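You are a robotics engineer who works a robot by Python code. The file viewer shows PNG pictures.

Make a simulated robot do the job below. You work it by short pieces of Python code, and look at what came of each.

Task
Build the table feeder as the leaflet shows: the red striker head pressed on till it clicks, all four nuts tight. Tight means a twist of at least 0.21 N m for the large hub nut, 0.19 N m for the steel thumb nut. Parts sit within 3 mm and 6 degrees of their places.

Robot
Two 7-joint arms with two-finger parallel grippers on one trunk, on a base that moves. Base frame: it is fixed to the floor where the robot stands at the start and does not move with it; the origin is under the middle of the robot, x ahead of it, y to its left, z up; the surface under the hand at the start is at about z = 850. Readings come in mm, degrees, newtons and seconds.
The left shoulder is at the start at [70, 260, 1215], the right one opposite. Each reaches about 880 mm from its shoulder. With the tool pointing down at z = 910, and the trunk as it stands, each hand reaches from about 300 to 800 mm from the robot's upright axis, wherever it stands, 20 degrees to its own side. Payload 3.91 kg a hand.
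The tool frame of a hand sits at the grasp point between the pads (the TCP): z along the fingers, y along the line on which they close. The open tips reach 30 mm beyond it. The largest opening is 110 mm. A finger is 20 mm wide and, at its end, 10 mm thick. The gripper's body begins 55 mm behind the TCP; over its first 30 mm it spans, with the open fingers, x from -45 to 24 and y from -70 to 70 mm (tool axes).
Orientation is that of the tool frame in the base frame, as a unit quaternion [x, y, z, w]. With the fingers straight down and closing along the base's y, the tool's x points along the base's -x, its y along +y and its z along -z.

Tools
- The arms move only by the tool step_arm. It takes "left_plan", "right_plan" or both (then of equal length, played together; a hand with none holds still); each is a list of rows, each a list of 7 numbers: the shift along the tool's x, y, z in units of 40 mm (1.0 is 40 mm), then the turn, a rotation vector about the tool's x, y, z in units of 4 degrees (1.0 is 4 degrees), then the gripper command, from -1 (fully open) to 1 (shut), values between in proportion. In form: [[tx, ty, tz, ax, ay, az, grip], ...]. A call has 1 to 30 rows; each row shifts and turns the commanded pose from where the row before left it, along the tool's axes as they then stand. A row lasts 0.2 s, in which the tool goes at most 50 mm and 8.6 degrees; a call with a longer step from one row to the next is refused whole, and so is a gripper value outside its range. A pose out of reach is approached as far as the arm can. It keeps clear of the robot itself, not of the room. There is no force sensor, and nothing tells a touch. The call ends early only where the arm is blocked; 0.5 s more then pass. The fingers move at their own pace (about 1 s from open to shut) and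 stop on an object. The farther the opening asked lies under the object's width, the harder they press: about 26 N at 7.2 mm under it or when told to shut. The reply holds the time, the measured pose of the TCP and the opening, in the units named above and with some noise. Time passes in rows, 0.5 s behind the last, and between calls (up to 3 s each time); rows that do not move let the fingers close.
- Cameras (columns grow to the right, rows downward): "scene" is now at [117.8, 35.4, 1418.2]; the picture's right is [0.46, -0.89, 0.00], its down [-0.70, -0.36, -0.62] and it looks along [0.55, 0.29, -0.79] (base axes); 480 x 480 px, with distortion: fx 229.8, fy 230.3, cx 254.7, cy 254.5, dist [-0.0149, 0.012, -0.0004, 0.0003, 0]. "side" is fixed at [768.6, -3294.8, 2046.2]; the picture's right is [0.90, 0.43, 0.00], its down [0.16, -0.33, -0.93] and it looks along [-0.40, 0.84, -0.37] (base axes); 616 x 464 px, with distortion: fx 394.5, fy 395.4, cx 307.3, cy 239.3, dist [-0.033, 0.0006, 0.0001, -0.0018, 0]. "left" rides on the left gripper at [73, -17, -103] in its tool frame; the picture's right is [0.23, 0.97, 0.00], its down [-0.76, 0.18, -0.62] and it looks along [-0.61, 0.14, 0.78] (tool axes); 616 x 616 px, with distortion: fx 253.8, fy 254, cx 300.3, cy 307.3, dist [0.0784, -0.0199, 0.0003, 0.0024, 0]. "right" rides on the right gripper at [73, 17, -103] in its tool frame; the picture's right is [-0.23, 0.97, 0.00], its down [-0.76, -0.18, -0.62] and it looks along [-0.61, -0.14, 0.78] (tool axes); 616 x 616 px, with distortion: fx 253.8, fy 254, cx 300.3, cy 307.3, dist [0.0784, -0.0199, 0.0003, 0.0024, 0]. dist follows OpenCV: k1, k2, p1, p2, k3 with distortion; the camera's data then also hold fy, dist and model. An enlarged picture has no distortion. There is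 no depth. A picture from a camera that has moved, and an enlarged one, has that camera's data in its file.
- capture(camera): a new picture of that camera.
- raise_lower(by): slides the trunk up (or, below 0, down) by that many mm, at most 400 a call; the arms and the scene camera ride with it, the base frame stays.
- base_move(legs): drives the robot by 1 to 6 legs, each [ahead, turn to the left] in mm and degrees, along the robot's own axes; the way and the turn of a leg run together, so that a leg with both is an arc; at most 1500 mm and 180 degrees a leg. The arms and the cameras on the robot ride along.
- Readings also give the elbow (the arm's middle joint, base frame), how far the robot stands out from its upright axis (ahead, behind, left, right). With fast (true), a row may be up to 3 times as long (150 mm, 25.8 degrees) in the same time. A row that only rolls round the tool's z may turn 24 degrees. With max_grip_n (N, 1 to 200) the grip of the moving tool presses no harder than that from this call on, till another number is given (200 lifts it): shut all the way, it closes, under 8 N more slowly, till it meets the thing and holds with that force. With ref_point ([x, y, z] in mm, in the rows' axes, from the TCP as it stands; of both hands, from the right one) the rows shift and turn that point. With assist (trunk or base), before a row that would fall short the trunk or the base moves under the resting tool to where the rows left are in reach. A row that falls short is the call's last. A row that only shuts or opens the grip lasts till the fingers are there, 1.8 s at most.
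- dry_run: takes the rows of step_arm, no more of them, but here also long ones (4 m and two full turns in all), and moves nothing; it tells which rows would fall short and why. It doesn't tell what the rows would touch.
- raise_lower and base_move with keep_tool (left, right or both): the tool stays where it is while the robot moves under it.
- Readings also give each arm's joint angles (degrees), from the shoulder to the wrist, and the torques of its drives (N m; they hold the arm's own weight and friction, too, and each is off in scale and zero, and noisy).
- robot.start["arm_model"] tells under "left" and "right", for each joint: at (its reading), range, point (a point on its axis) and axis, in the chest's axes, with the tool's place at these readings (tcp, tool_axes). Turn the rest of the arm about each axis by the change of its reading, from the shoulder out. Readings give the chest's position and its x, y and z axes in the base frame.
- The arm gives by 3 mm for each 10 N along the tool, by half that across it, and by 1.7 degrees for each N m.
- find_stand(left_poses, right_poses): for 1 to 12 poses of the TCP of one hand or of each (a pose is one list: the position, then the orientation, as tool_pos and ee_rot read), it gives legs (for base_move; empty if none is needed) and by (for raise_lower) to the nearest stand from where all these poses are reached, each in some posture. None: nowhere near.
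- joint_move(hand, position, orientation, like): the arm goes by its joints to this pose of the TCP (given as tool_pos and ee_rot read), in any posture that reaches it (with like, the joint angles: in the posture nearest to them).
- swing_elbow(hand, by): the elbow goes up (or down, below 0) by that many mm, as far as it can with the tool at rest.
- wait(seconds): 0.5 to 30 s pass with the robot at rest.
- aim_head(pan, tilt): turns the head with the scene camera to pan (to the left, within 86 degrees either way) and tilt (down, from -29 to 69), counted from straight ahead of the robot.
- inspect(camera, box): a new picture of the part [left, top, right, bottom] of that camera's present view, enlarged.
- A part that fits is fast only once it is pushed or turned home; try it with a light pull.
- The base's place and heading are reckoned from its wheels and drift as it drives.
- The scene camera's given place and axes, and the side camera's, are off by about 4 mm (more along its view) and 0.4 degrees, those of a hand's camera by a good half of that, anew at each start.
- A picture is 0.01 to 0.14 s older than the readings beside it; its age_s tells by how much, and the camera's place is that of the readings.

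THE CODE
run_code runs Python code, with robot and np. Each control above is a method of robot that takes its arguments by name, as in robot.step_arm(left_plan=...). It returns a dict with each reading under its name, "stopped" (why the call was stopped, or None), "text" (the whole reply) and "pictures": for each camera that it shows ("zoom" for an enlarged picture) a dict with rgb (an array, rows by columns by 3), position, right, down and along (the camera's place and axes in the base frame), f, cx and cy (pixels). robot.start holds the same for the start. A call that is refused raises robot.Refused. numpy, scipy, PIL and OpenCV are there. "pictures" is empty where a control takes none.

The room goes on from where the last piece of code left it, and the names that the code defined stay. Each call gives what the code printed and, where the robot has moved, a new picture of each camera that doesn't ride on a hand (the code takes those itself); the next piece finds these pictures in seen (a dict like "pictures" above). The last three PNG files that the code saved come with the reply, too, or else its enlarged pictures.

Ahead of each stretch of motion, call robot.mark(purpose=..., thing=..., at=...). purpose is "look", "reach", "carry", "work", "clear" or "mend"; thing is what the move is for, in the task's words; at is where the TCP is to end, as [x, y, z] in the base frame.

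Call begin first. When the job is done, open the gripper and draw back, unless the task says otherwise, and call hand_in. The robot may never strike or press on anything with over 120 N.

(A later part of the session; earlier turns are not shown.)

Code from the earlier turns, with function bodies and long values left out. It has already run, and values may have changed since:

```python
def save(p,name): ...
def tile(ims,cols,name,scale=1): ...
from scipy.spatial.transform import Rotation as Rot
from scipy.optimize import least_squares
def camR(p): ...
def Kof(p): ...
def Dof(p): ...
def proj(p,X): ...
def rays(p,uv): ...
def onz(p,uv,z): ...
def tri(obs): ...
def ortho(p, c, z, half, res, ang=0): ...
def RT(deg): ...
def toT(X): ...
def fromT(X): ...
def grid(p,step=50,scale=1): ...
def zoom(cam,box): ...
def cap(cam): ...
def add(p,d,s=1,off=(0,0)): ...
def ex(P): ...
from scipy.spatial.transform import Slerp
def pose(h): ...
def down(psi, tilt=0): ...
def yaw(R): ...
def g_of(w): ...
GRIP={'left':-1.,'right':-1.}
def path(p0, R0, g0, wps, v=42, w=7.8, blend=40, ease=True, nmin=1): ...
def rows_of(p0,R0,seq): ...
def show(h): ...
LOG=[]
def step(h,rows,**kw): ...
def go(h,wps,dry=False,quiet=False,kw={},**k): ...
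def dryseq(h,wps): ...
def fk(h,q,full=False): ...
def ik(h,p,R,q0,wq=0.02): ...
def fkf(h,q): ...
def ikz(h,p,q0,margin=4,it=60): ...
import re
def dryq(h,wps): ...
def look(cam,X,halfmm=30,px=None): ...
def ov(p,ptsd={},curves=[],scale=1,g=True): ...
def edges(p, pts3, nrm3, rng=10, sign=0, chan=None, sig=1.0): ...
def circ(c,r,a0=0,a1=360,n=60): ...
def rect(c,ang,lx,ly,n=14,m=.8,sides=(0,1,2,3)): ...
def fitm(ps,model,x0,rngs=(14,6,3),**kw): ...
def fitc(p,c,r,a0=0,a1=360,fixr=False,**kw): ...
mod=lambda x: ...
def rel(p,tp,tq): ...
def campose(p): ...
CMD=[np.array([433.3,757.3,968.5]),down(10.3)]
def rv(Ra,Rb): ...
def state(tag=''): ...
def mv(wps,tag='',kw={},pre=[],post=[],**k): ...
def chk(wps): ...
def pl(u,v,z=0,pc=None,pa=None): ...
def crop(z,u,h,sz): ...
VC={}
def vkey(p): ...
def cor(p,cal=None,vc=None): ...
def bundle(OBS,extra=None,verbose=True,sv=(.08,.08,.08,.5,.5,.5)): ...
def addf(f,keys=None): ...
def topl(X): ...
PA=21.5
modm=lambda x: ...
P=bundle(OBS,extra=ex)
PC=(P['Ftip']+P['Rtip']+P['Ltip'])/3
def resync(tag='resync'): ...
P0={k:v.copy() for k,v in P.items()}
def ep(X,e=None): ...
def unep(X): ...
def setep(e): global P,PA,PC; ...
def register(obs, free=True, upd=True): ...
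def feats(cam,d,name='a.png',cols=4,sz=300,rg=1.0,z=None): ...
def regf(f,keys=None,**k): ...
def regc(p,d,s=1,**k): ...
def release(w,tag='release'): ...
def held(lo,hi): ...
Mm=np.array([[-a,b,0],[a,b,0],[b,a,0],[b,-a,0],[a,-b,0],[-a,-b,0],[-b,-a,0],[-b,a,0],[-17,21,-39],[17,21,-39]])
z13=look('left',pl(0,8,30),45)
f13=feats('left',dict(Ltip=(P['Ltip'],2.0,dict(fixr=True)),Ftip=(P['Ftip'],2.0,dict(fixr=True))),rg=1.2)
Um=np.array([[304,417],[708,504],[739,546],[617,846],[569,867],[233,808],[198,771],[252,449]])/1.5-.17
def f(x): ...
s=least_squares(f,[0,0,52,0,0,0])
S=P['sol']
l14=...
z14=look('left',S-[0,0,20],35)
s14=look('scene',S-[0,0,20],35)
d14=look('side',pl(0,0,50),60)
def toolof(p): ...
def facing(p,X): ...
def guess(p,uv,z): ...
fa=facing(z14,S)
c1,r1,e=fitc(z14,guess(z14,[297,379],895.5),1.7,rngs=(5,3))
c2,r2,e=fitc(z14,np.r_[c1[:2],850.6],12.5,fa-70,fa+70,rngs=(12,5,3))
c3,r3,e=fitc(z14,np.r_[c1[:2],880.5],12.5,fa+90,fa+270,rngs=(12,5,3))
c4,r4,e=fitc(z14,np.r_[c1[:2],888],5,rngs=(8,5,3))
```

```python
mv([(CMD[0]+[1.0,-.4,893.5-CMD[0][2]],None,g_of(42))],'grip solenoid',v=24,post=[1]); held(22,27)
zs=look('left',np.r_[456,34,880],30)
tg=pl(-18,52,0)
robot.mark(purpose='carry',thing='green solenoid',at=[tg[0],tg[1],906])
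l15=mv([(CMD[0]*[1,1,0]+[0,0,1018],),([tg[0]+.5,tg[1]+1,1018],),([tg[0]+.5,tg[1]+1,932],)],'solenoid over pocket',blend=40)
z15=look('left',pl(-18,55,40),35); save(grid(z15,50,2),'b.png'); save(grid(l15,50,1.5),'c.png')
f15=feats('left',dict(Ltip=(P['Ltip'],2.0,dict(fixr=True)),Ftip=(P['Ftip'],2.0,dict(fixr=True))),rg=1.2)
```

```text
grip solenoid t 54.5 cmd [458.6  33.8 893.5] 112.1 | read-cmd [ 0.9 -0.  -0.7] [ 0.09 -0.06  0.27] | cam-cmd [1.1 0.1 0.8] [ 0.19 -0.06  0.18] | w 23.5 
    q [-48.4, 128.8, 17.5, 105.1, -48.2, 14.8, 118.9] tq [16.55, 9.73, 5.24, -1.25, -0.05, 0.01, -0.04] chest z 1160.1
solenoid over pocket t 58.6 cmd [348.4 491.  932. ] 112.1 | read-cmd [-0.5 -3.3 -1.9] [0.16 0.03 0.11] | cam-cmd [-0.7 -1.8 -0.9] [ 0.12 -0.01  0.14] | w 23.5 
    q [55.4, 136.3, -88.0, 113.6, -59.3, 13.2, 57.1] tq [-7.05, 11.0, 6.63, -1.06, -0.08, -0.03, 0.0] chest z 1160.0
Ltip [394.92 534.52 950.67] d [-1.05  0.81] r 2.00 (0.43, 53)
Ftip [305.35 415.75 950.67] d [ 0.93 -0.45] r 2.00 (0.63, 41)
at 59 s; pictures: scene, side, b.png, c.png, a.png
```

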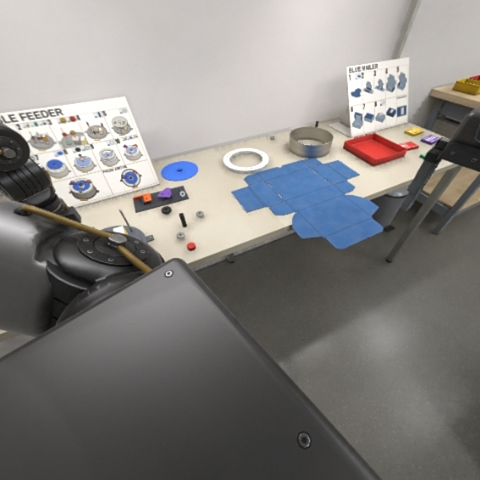

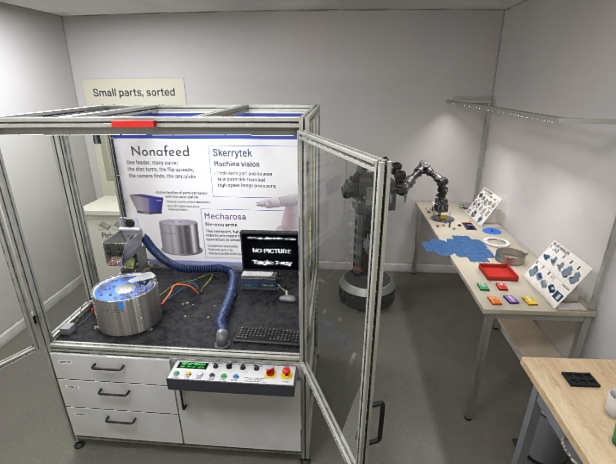

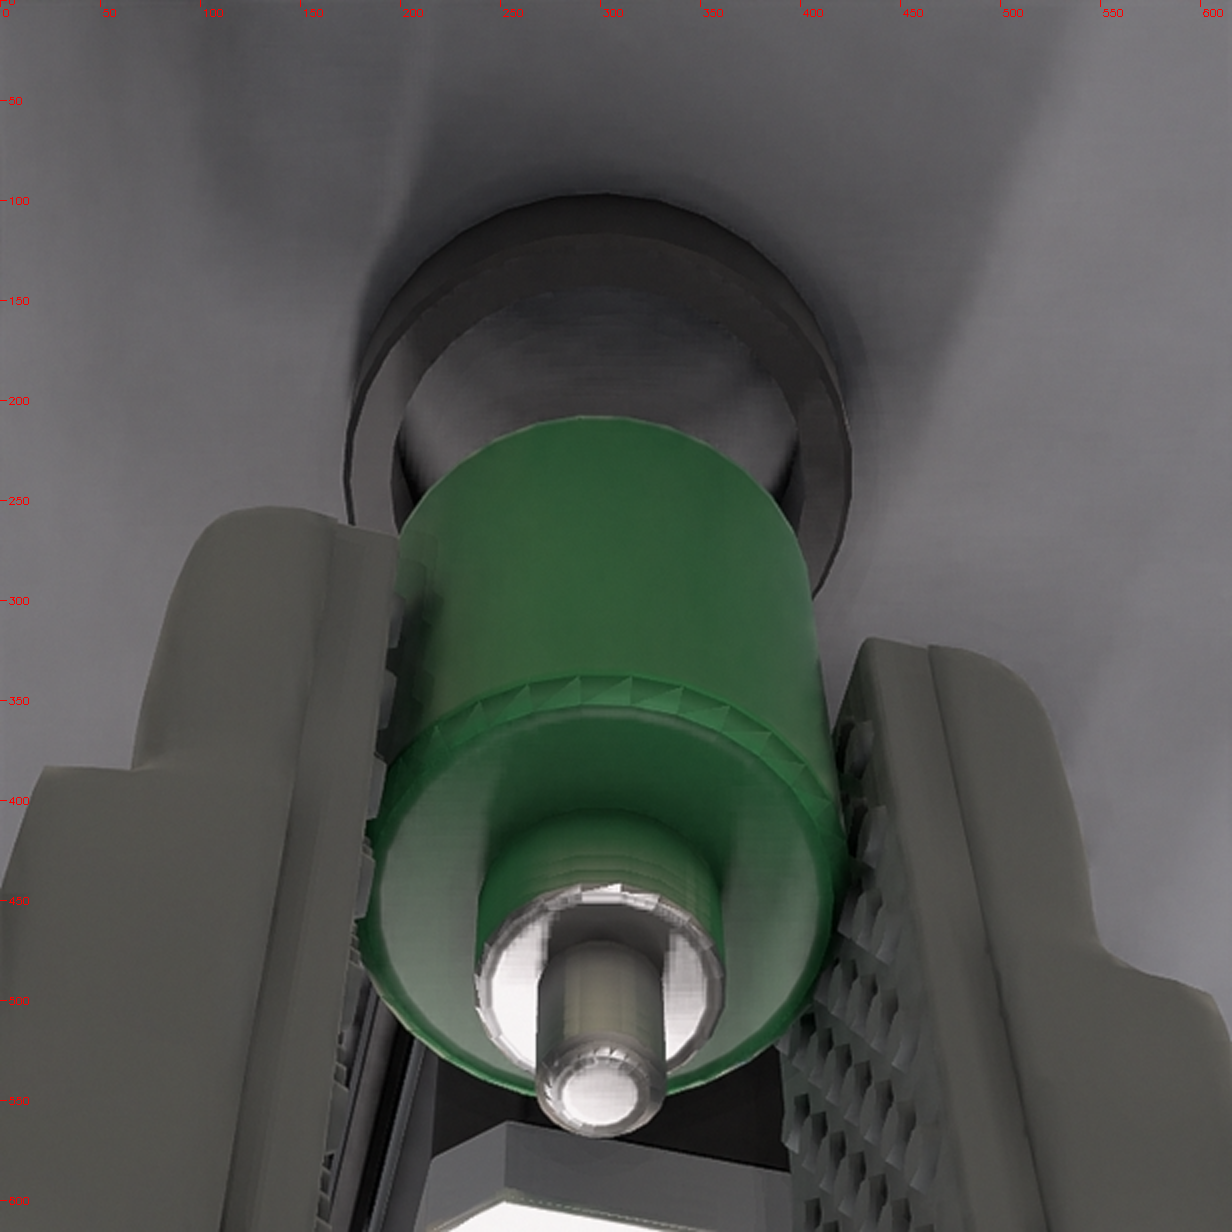

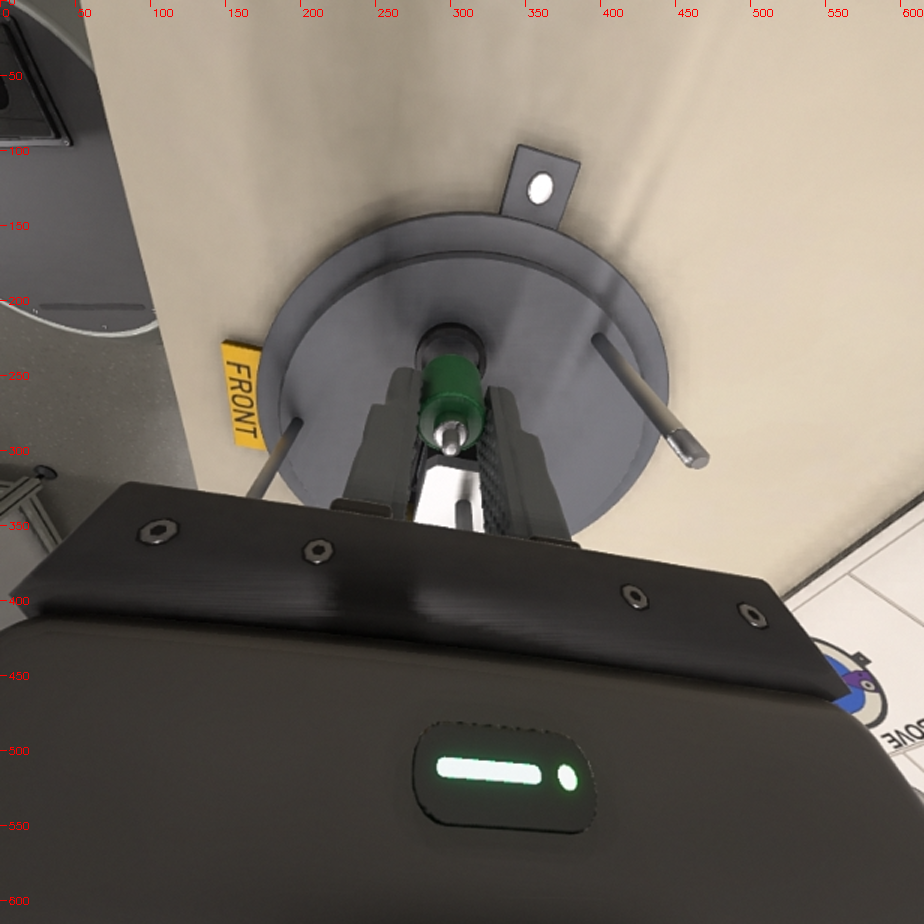

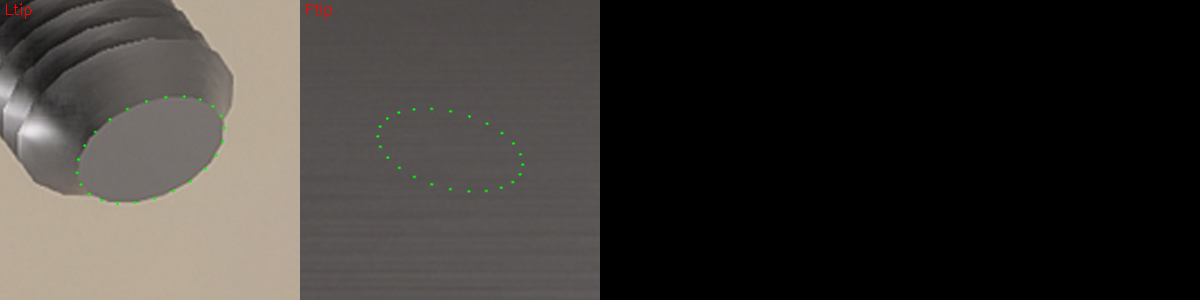

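```python
fa=facing(z15,pl(-18,52,20))
f15=feats('left',dict(Ltip=(f15['Ltip'][2],2.0,dict(fixr=True)),Lscrew=(P['Lscrew'],3.8)),rg=1)
zb=look('left',P['Lbot'],15); zb2=look('left',P['Fbot'],15)
cp,rp,e=fitc(z15,pl(-18,52,13.2),16,fa-70,fa+70,rngs=(12,5,3)); print('pocket foot',topl(cp),rp,e)
cq,rq,e=fitc(z15,pl(-18,52,19.5),13,fa-100,fa+100,rngs=(8,5,3)); print('pocket inner top',topl(cq),rq,e)
for z0 in [36,37,38,39]:
    ct,rt,e1=fitc(z15,guess(z15,[300,546],PC[2]+z0+45),1.75,rngs=(5,3)); 
    cb,rb,e2=fitc(z15,np.r_[ct[:2],PC[2]+z0],12.6,fa-65,fa+65,fixr=True,rngs=(16,6,3))
    cm,rm,e3=fitc(z15,np.r_[ct[:2],PC[2]+z0+30],12.5,fa+50,fa+160,rngs=(12,6,3),fixr=True)
    cc,rc_,e4=fitc(z15,np.r_[ct[:2],PC[2]+z0+37.4],5.1,fa-120,fa+120,rngs=(8,5,3))
    print(z0,'tip',topl(ct),round(rt,2),'bot',topl(cb),e2,'rim',topl(cm),e3,'collar',topl(cc),round(rc_,2))
print(topl(toolof(z15)[0]),topl(toolof(zs)[0])[2])
save(ov(z15,{},[circ(cp,rp)[0],circ(cq,rq)[0],circ(ct,rt)[0],circ(cb,rb)[0],circ(cm,rm)[0]],2),'b.png')
```

```text
Ltip [394.92 534.52 950.67] d [ 0. -0.] r 2.00 (0.47, 53)
Lscrew [338.71 558.67 857.39] d [-1.24  0.94] r 4.02 (0.42, 60)
pocket foot [-18.699  53.234  13.2  ] 15.9800796033153 (0.17, 58)
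pocket inner top [-18.604  52.814  19.5  ] 12.990790380032015 (0.18, 47)
36 tip [-18.313  51.248  81.   ] 1.71 bot [-18.431  51.838  36.   ] (0.42, 59) rim [-18.24   51.855  66.   ] (0.62, 45) collar [-18.394  51.622  73.4  ] 5.12
37 tip [-18.489  51.976  82.   ] 1.69 bot [-18.541  52.235  37.   ] (0.37, 58) rim [-18.276  52.538  67.   ] (0.74, 45) collar [-18.556  52.292  74.4  ] 5.07
38 tip [-18.664  52.707  83.   ] 1.68 bot [-18.66   52.632  38.   ] (0.4, 57) rim [-18.353  53.249  68.   ] (0.9, 45) collar [-18.719  52.964  75.4  ] 5.02
39 tip [-18.84   53.431  84.   ] 1.66 bot [-18.757  53.021  39.   ] (0.28, 55) rim [-18.54   54.037  69.   ] (0.63, 41) collar [-18.879  53.641  76.4  ] 4.98
[-18.482  51.347  80.416] 43.67491730082577
at 59 s; pictures: a.png, b.png
```

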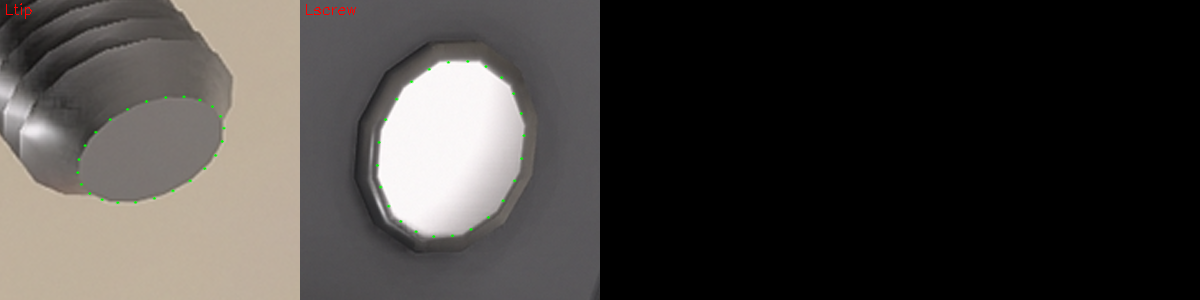

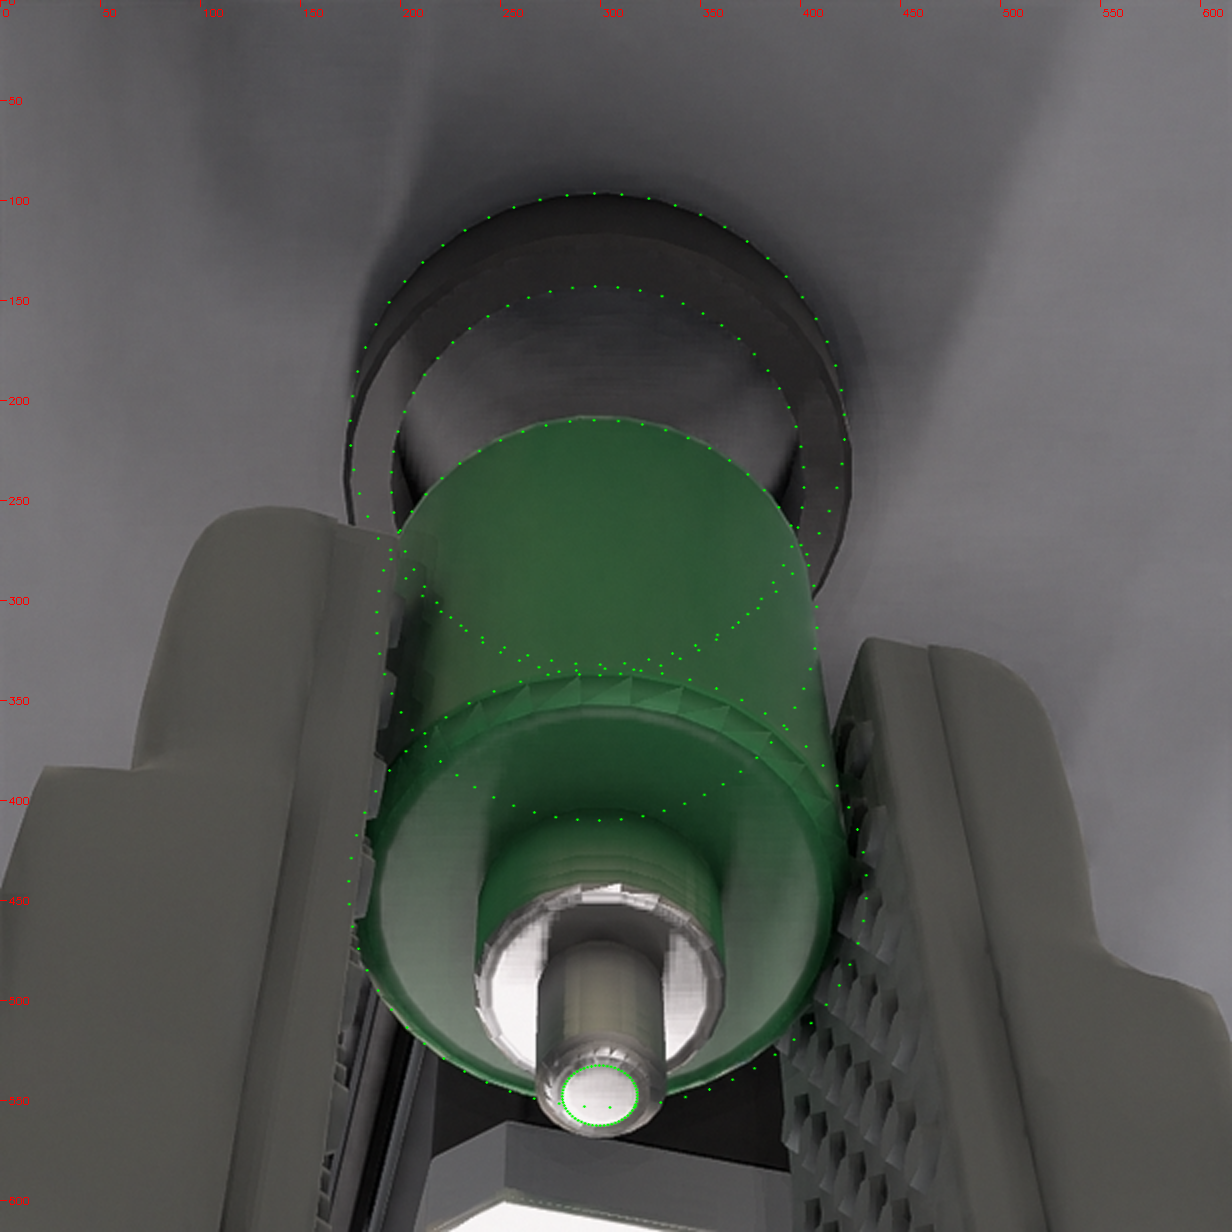

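```python
d=RT(PA)@np.array([-0.2,1.05,0]); t0=CMD[0]+d
mv([(t0+[0,0,-10],),(t0+[0,0,-23.8],)],'solenoid in',v=7,blend=3)
z16=look('left',pl(-18,55,35),35); save(grid(z16,50,1.5),'b.png')
cp,rp,e=fitc(z16,pl(-18.5,53,13.2),16,fa-70,fa+70,rngs=(14,5,3)); print('pocket foot',topl(cp),rp,e)
print(topl(toolof(z16)[0]))
```

```text
solenoid in t 59.8 cmd [347.8 491.9 908.2] 112.1 | read-cmd [ 0.3 -0.3  6.7] [ 0.63 -0.29  0.2 ] | cam-cmd [-1.2  0.6  6.2] [ 0.61 -0.15  0.28] | w 23.7 
    q [56.7, 135.1, -91.1, 113.1, -57.9, 10.9, 56.8] tq [-7.08, 5.31, 2.91, 0.58, -0.12, 0.4, -0.08] chest z 1159.0
pocket foot [-18.766  55.015  13.2  ] 15.803612948893292 (0.2, 59)
[-18.271  54.818  63.698]
at 60 s; pictures: scene, side, b.png
```

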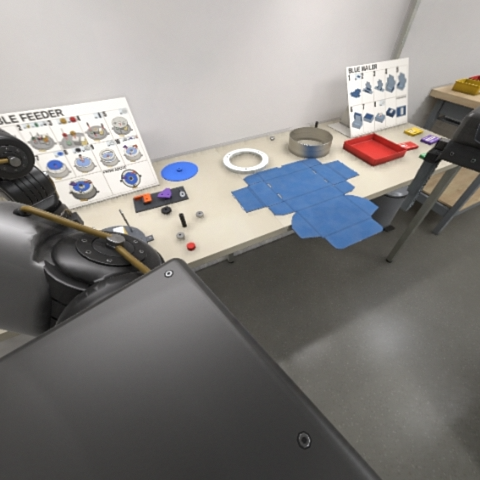

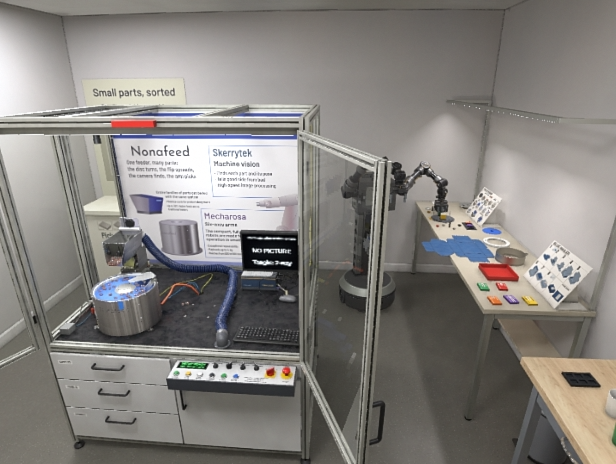

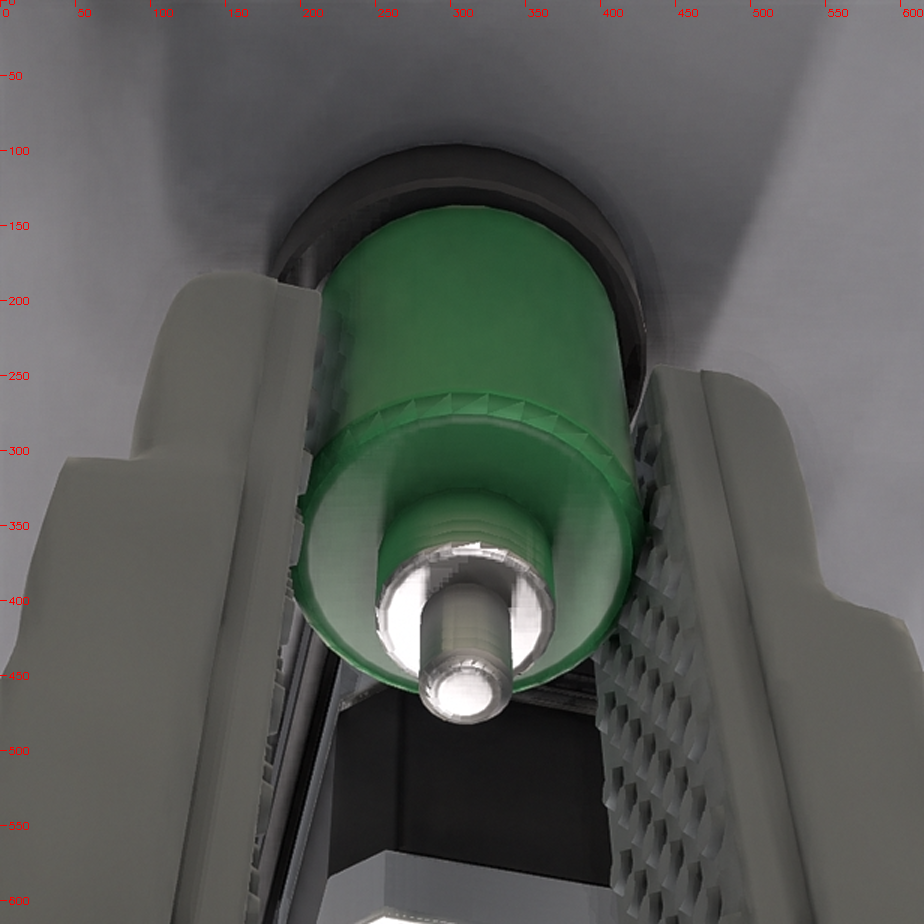

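```python
cp,rp,e=fitc(z16,pl(-18.5,55,13.2),16,fa-70,fa+70,rngs=(8,5,3),fixr=True); print('pocket foot',topl(cp),rp,e)
for zz in [19.5,20.2]:
    cb,rb,e2=fitc(z16,pl(-18.3,55.5,zz),12.6,fa-60,fa+65,rngs=(8,5,3),chan=[-1,2,-1],sign=-1); print('bot',topl(cb),rb,e2)
    cb,rb,e2=fitc(z16,pl(-18.3,55.5,zz),12.6,fa-60,fa+65,rngs=(8,5,3),fixr=True,chan=[-1,2,-1],sign=-1); print('bot',topl(cb),rb,e2)
    co,ro,e2=fitc(z16,np.r_[cp[:2],PC[2]+zz],15.5,fa-50,fa+50,rngs=(3,3),fixr=True); print('ring top outer',topl(co),ro,e2)
ct,rt,e1=fitc(z16,guess(z16,[310,460],PC[2]+65),1.75,rngs=(5,3)); print('tip',topl(ct))
zc=look('left',pl(-18,62,18),16)
save(ov(zc,{},[circ(cp,16)[0],circ(np.r_[cp[:2],PC[2]+20],13)[0],circ(cb,12.6)[0]],2),'b.png')
```

```text
pocket foot [-18.713  54.798  13.2  ] 16 (0.23, 54)
bot [-18.071  55.969  19.5  ] 12.504134031924812 (0.2, 60)
bot [-18.048  55.859  19.5  ] 12.6 (0.22, 60)
ring top outer [-19.272  54.699  19.5  ] 15.5 (0.92, 40)
bot [-18.163  56.315  20.2  ] 12.436558070483315 (0.23, 60)
bot [-18.119  56.123  20.2  ] 12.6 (0.23, 60)
ring top outer [-18.653  54.629  20.2  ] 15.5 (0.25, 50)
tip [-18.23   55.158  65.   ]
at 60 s; pictures: b.png
```

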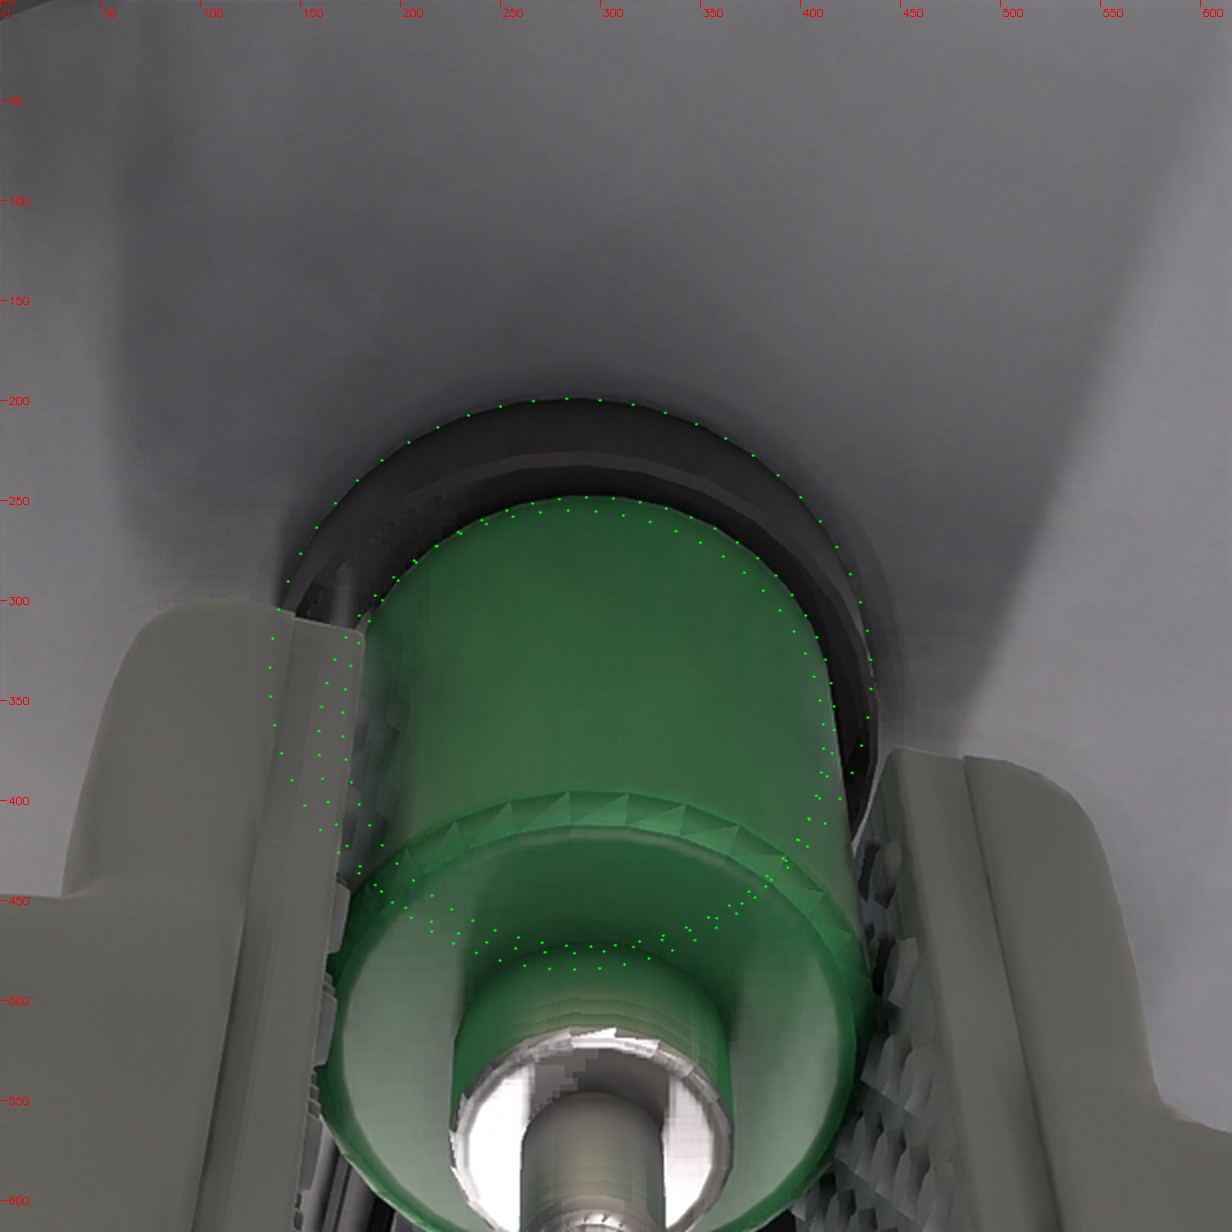

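```python
robot.mark(purpose='mend',thing='green solenoid',at=[347,490,907])
d=RT(PA)@np.array([-0.6,-1.35,0]); t0=CMD[0].copy()
mv([(t0+[0,0,8],),(t0+d+[0,0,9.5],)],'above rim',v=6,blend=1)
def solmeas():
    z=look('left',pl(-18,60,20),22); tl=topl(toolof(z)[0])
    cp,rp,e=fitc(z,pl(-18.5,53.5,13.2),16,fa-70,fa+70,rngs=(22,8,3),fixr=True,sign=1); print('pocket foot',topl(cp),rp,e)
    cb,rb,e2=fitc(z,pl(tl[0],tl[1]+1,tl[2]-43.6),12.6,fa-60,fa+65,rngs=(14,5,3),fixr=True,chan=[-1,2,-1],sign=-1); print('bot',topl(cb),rb,e2,'offset',topl(cb)-topl(cp))
    save(ov(z,{},[circ(cp,16)[0],circ(cb,12.6)[0]],1.5),'b.png')
solmeas()
```

```text
above rim t 60.8 cmd [347.8 490.4 917.7] 112.1 | read-cmd [ 0.9 -0.4  0.9] [ 0.1  -0.06  0.11] | cam-cmd [ 1.5 -1.5  2.5] [ 0.03 -0.06  0.12] | w 23.7 
    q [56.2, 135.5, -90.1, 113.4, -58.2, 11.9, 57.0] tq [-7.5, 10.88, 5.89, -1.03, -0.16, 0.08, -0.05] chest z 1160.1
pocket foot [-17.138  51.723  13.2  ] 16 (0.25, 57)
bot [-17.144  51.584  25.941] 12.6 (0.25, 60) offset [-0.006 -0.138 12.741]
at 61 s; pictures: scene, side, b.png
```

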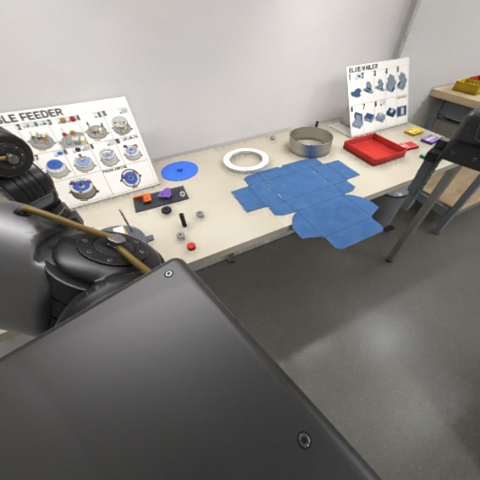

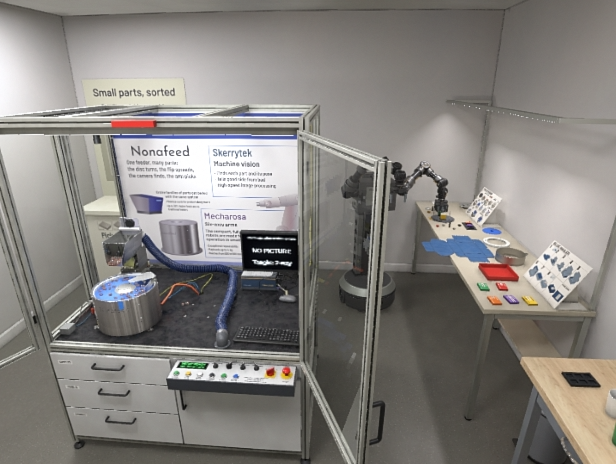

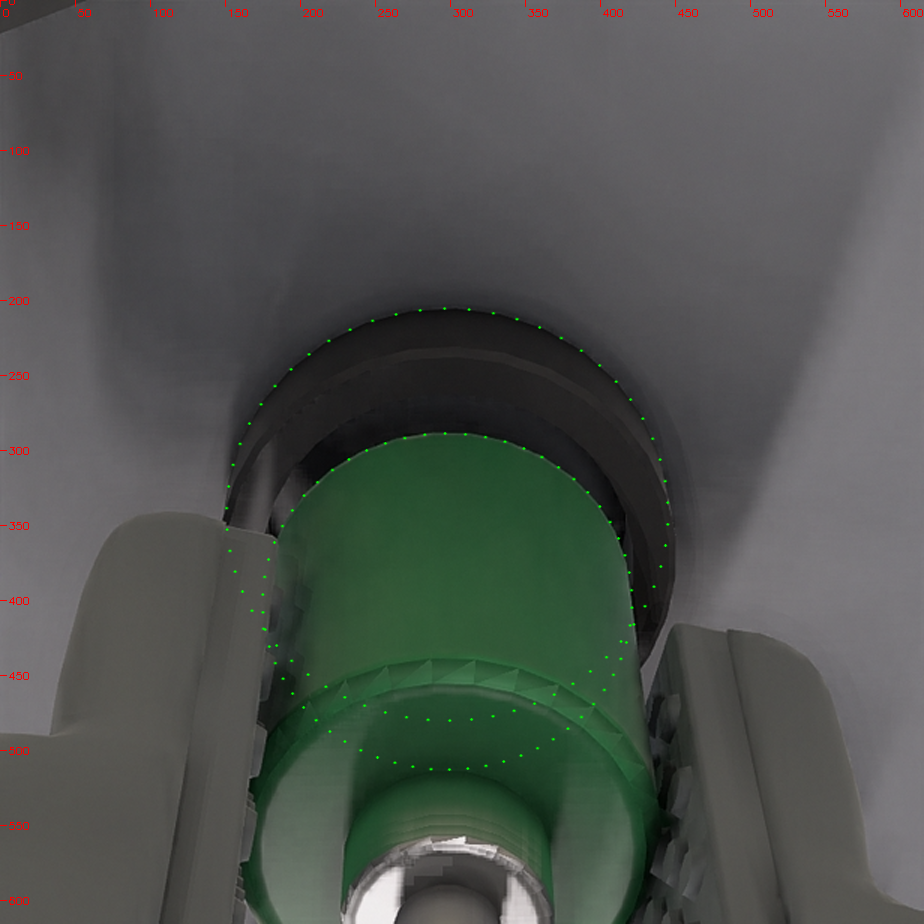

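```python
d=RT(PA)@np.array([0,0.2,0]); t0=CMD[0]+d
robot.mark(purpose='carry',thing='green solenoid',at=[348,490,907])
mv([(t0+[0,0,-10.5],)],'solenoid in',v=4)
solmeas()
```

```text
solenoid in t 62.0 cmd [347.7 490.6 907.2] 112.1 | read-cmd [ 0.8 -1.9  0.8] [ 0.1  -0.06  0.2 ] | cam-cmd [ 0.4 -1.3  1.7] [ 0.09 -0.06  0.18] | w 23.7 
    q [57.1, 134.7, -91.9, 113.2, -57.3, 10.7, 57.0] tq [-7.33, 9.79, 5.7, -0.96, -0.12, -0.07, -0.01] chest z 1160.2
pocket foot [-17.994  52.682  13.2  ] 16 (0.23, 55)
bot [-18.069  53.199  14.681] 12.6 (0.78, 40) offset [-0.075  0.516  1.481]
at 62 s; pictures: scene, side, b.png
```

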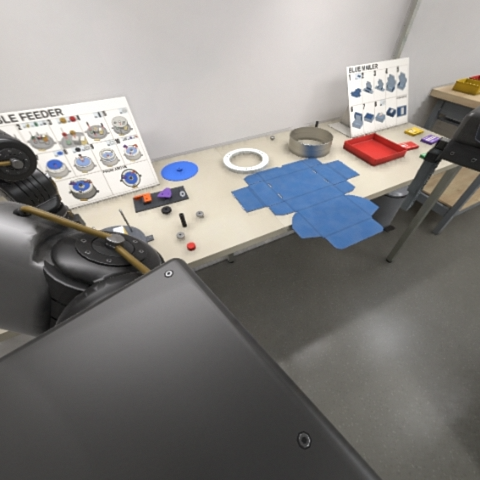

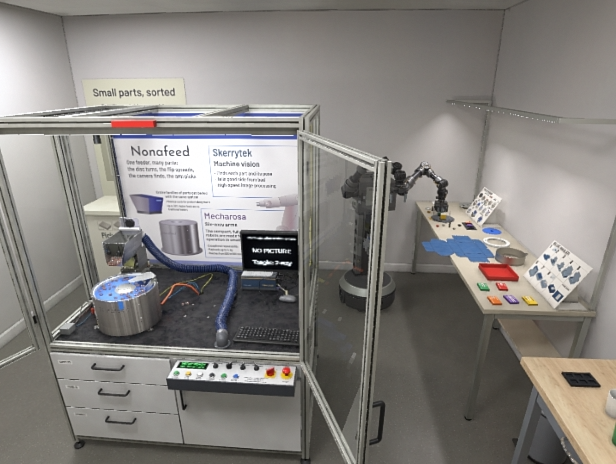

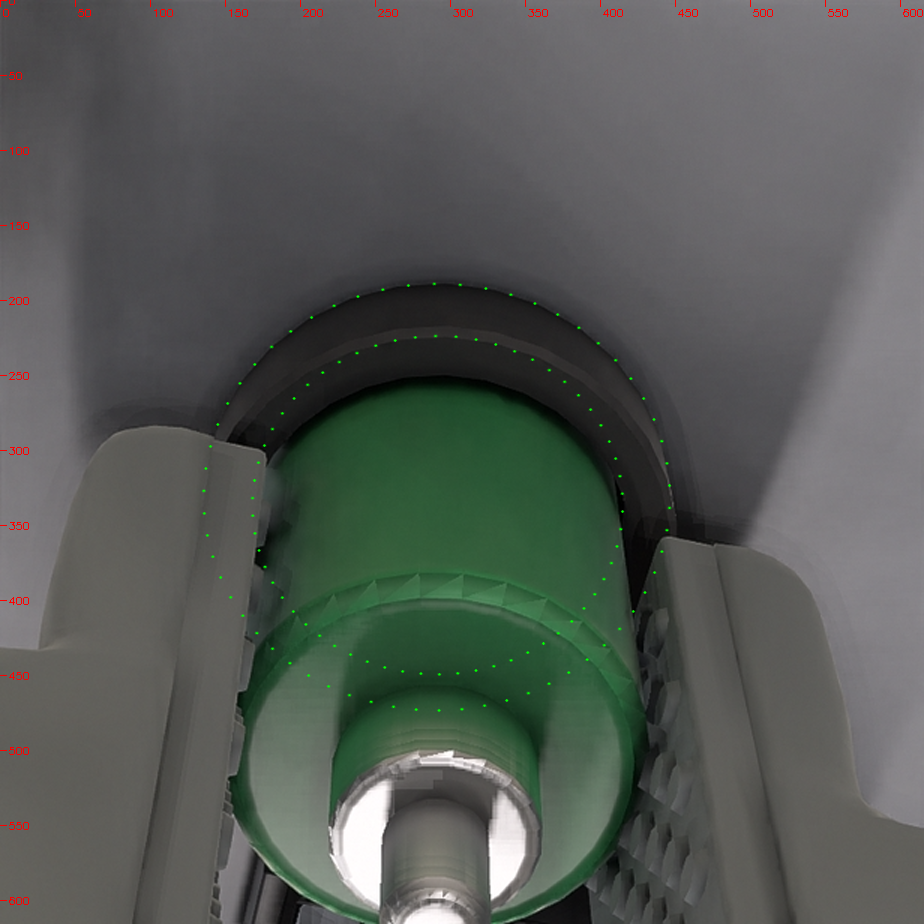

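```python
robot.mark(purpose='clear',thing='green solenoid',at=[348,490,1000])
release(40)
G=P['gold']; print(G)
robot.mark(purpose='reach',thing='gold collar',at=[G[0],G[1],883.5])
chk([(CMD[0]*[1,1,0]+[0,0,995],CMD[1]),((G[0],G[1],995),CMD[1]),((G[0],G[1],883),CMD[1])])
l17=mv([(CMD[0]*[1,1,0]+[0,0,992],),((G[0],G[1],985),None,g_of(56)),((G[0],G[1],918),)],'gold hover',blend=35)
z17=look('left',G-[0,0,6],28)
c1,r1,e=fitc(z17,G,4.3,rngs=(25,8,3)); print('hole',c1,r1,e)
c2,r2,e=fitc(z17,c1,16,facing(z17,G)+90,facing(z17,G)+270,rngs=(25,8,3)); print('rim',c2,r2,e)
c3,r3,e=fitc(z17,np.r_[c1[:2],850.6],r2,facing(z17,G)-70,facing(z17,G)+70,rngs=(14,8,3)); print('foot',c3,r3,e)
print(toolof(z17)[0])
tile([grid(l17),ov(z17,{},[circ(c1,r1)[0],circ(c2,r2)[0],circ(c3,r3)[0]])],2,'a.png')
```

```text
release t 62.8 cmd [347.7 490.6 907.2] 112.1 | read-cmd [ 1.2 -1.9  0.4] [0.   0.   0.11] | cam-cmd [ 0.8 -1.2  1.5] [ 0.08 -0.05  0.17] | w 40.6 
    q [57.1, 134.6, -91.9, 113.1, -57.3, 10.7, 56.9] tq [-7.65, 10.37, 6.28, -0.96, -0.11, 0.02, -0.08] chest z 1160.2
[229.652 590.242 864.223]
every row is in reach
gold hover t 64.5 cmd [229.7 590.2 918. ] 112.1 | read-cmd [ 65.4 -54.6  75.4] [0.26 0.38 0.11] | cam-cmd [ 64.6 -54.3  74.7] [0.11 0.26 0.18] | w 49.6 
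    q [68.8, 146.7, -77.8, 112.1, -83.7, 16.3, 43.8] tq [-11.71, 5.4, 6.61, -1.45, -0.22, -0.09, -0.09] chest z 1157.9
hole [229.277 590.783 864.223] 4.367140643910452 (0.01, 60)
rim [229.299 590.788 864.223] 15.45934195639008 (0.24, 60)
foot [227.947 590.5   850.6  ] 16.37586795784481 (0.23, 60)
[294.245 535.981 992.688]
at 64 s; pictures: scene, side, a.png
```

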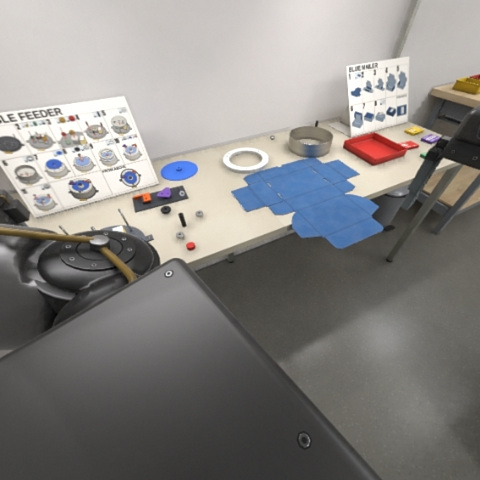

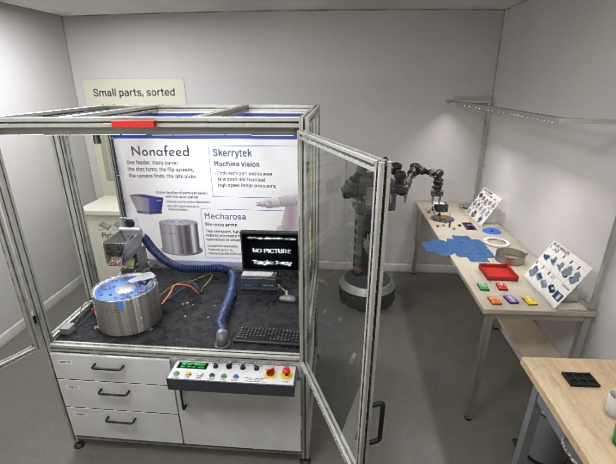

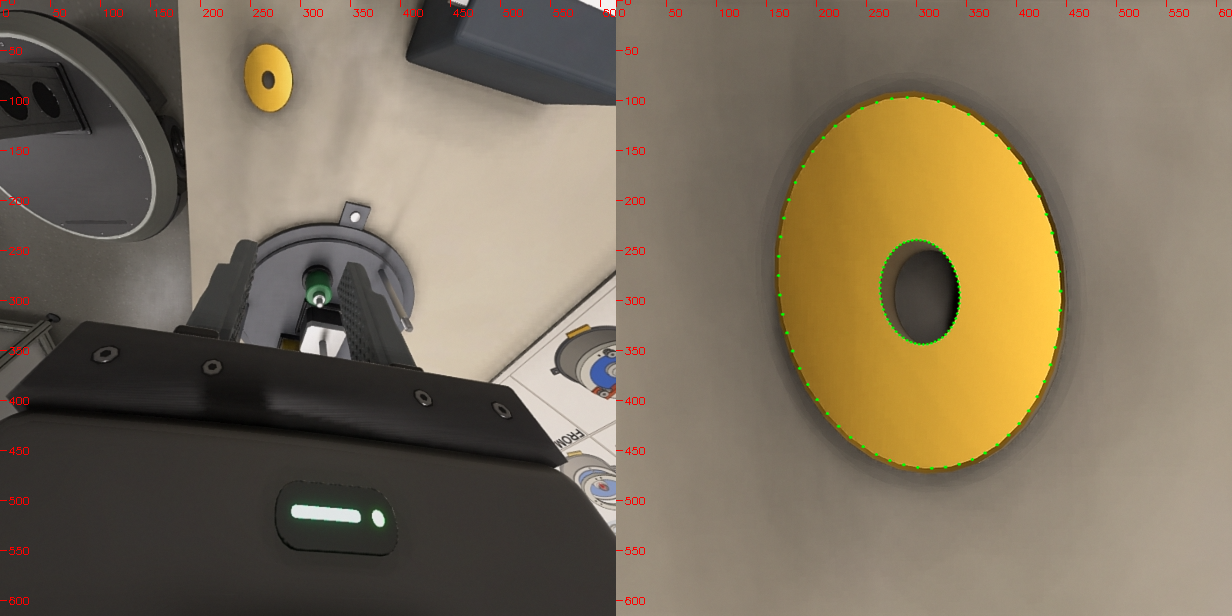

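```python
print(LOG[-1]['text'][:900]); print([k for k in LOG[-1].keys()])
GRIP['left']=g_of(49.6)
R_=CMD[1]; resync(); 
def dryp(wps,**k):
    rows=rows_of(CMD[0],CMD[1],path(CMD[0],CMD[1],GRIP['left'],wps,**k)); t=robot.dry_run(left_plan=rows[:30])['text']; print(len(rows),t); return 'every row' in t
G=np.array([229.3,590.8,864.2])
dryp([((G[0]+25,G[1]-20,950),R_,g_of(56)),((G[0],G[1],918),),((G[0],G[1],883),)])
dryp([((G[0],G[1],960),R_,g_of(56)),((G[0],G[1],883),)])
```

```text
time_s: 64.5
left_tool_pos: [295.1, 535.6, 993.4]
left_ee_rot: [0.558, 0.83, 0.0, -0.004]
left_width: 49.6
left_joint angles: [68.8, 146.7, -77.8, 112.1, -83.7, 16.3, 43.8]
left_joint torques: [-11.71, 5.4, 6.61, -1.45, -0.22, -0.09, -0.09]
left_elbow: [60.7, 568.0, 1271.5]
left hand out of reach, approached as far as the arm can: row 5 (row 5: joint 2, 5 at its end (1 is at the shoulder); short by 23.0 mm and 0.0 degrees)
right_tool_pos: [100.4, -226.9, 1181.8]
right_ee_rot: [0.45, 0.893, 0.0, -0.001]
right_width: 109.8
right_joint angles: [145.5, -10.4, -117.5, 83.0, -56.2, 58.6, -172.1]
right_joint torques: [16.47, 10.9, 4.48, -6.12, -0.04, -0.09, 0.07]
right_elbow: [-174.1, -225.5, 1452.9]
left joints allow a turn about the tool's z of: [210.0, -120.0]
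trunk travel left (down, up): [-671.0, 269.0]
robot x, y, heading: [-212.4, 108.1, -53.2]
stands out: [501.0, 284.0, 724.0, 327.0]
ch
['stopped', 'text', 'time_s', 'left_tool_pos', 'left_ee_rot', 'left_width', 'left_joint angles', 'left_joint torques', 'left_elbow', 'left hand out of reach, approached as far as the arm can', 'right_tool_pos', 'right_ee_rot', 'right_width', 'right_joint angles', 'right_joint torques', 'right_elbow', "left joints allow a turn about the tool's z of", 'trunk travel left (down, up)', 'robot x, y, heading', 'stands out', 'chest position', 'chest axes', 'head pan, tilt']
robot [-212.4, 108.1, -53.2] T [-158.  179.] stop None
resync t 64.5 cmd [294.7 535.8 992.1] 112.2 | read-cmd [ 0.4 -0.2  1.3] [ 0.07  0.06 -0.03] | cam-cmd [-0.4  0.2  0.5] [-0.07 -0.06  0.03] | w 49.6 
    q [68.8, 146.7, -77.8, 112.1, -83.7, 16.3, 43.8] tq [-11.71, 5.4, 6.61, -1.45, -0.22, -0.09, -0.09] chest z 1157.9
5 left hand would fall short: row 1, 2, 3 (row 1: joint 2, 5 at its end (1 is at the shoulder); short by 18.0 mm and 0.0 degrees; another posture of the arm reaches the last pose; with assist the robot looks for a place from which the rows are in reach)
6 left hand would fall short: row 1, 2, 3 (row 1: joint 2, 5 at its end (1 is at the shoulder); short by 17.0 mm and 0.0 degrees; another posture of the arm reaches the last pose; with assist the robot looks for a place from which the rows are in reach)
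at 64 s; pictures: scene, side
```

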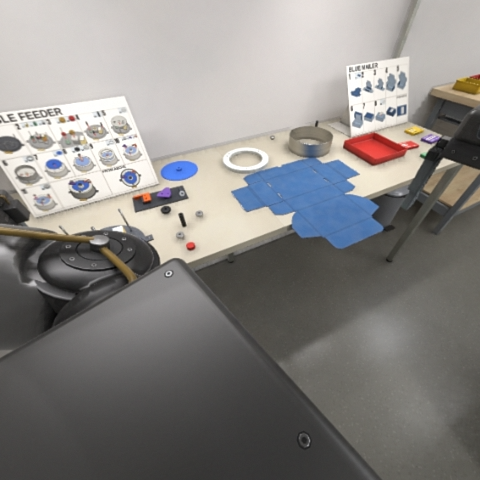

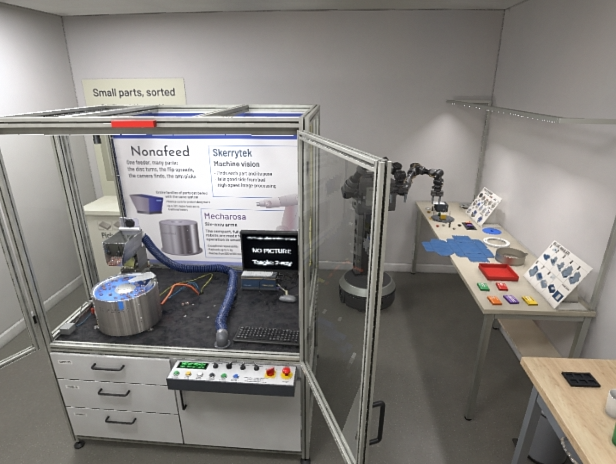

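```python
def short(r): return [k for k in r if 'out of reach' in k or 'short' in k]
def mv(wps,tag='',kw={},pre=[],post=[],**k):
    seq=path(CMD[0],CMD[1],GRIP['left'],wps,**k) if wps else []
    last=seq[-1] if seq else (CMD[0],CMD[1],GRIP['left'])
    seq=[(CMD[0],CMD[1],g) for g in pre]+seq+[(last[0],last[1],g) for g in post]
    return run(seq,tag,kw,check=bool(wps))
def run(seq,tag='',kw={},check=True):
    for i in range(0,len(seq),30):
        part=seq[i:i+30]; rows=rows_of(CMD[0],CMD[1],part)
        if check:
            t=robot.dry_run(left_plan=rows)['text']
            if 'every row' not in t: raise RuntimeError('dry run: '+t)
        r=step('left',rows,**kw)
        if r['stopped'] or short(r): print(r['stopped'],[r[k] for k in short(r)]); resync(); raise RuntimeError('stopped')
        CMD[0],CMD[1]=np.array(part[-1][0]),part[-1][1]
    return state(tag)
def emul(wps,dz=0,n=30,T=None):
    # dry run of a long way, as if the trunk stood dz higher
    pts_=[(CMD[0]-[0,0,dz],CMD[1])]+[(np.array(q[0],float)-[0,0,dz],q[1] if len(q)>1 else None) for q in wps]
    if T: pts_=[pts_[0]]+[T(*q) for q in pts_[1:]]
    Ps=[CMD[0]];Rs=[CMD[1]]
    for p_,r_ in pts_: Ps.append(p_); Rs.append(r_ if r_ is not None else Rs[-1])
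    L=np.array([np.linalg.norm(Ps[i+1]-Ps[i]) for i in range(len(pts_))]); k=np.maximum(1,np.floor(L/L.sum()*(n-len(L)/2))).astype(int)
    while k.sum()>n: k[k.argmax()]-=1
    seq=[];seg=[]
    for i in range(len(L)):
        sl=Slerp([0,1],Rot.concatenate([Rs[i],Rs[i+1]]))
        for j in range(1,k[i]+1): seq.append((Ps[i]+(Ps[i+1]-Ps[i])*j/k[i],sl(j/k[i]),GRIP['left'])); seg.append(i-1)
    t=robot.dry_run(left_plan=rows_of(CMD[0],CMD[1],seq))['text']
    if 'every row' in t: return 'ok'
    bad=[int(x)-1 for x in re.match(r'.*?row ([\d, ]+)',t).group(1).replace(' ','').split(',') if x]
    return str(sorted({seg[b] for b in bad}))+t[t.find('('):][:80]
up=lambda X,z:np.array([X[0],X[1],z],float)
for dz in [0,40,70,100,130]:
    print(dz,'gold',emul([(up(G,930),),(up(G,883),),(up(G,1005),),(up(PC,1005),),(up(PC,935),),(up(PC,1000),),(up(P['red'],990),),(up(P['red'],883),),(up(P['red'],1000),),(pl(-18,52,150),),(pl(-18,52,80),)],dz))
    print(dz,'spac',emul([(pl(-18,52,150),),(up(P['sp1'],990),down(150)),(up(P['sp1'],905),),(up(P['sp1'],1020),),(up(P['Ltip'],1020),down(112)),(up(P['Ltip'],920),),(up(P['Ltip'],1000),),(up(P['sp2'],990),),(up(P['sp2'],905),),(up(P['sp2'],1020),),(up(P['Ftip'],1020),),(up(P['Ftip'],920),)],dz))
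```

```text
0 gold [0, 1, 2, 3](row 2: joint 2, 5 at its end (1 is at the shoulder); short by 102.0 mm and 0.0 
0 spac [1, 2, 3, 4](row 4: joint 2, 5 at its end (1 is at the shoulder); short by 90.0 mm and 17.0 
40 gold [0, 1, 2, 3](row 2: joint 2, 5 at its end (1 is at the shoulder); short by 86.0 mm and 0.0 d
40 spac ok
70 gold ok
70 spac ok
100 gold ok
100 spac ok
130 gold ok
130 spac ok
at 64 s; pictures: scene, side
```

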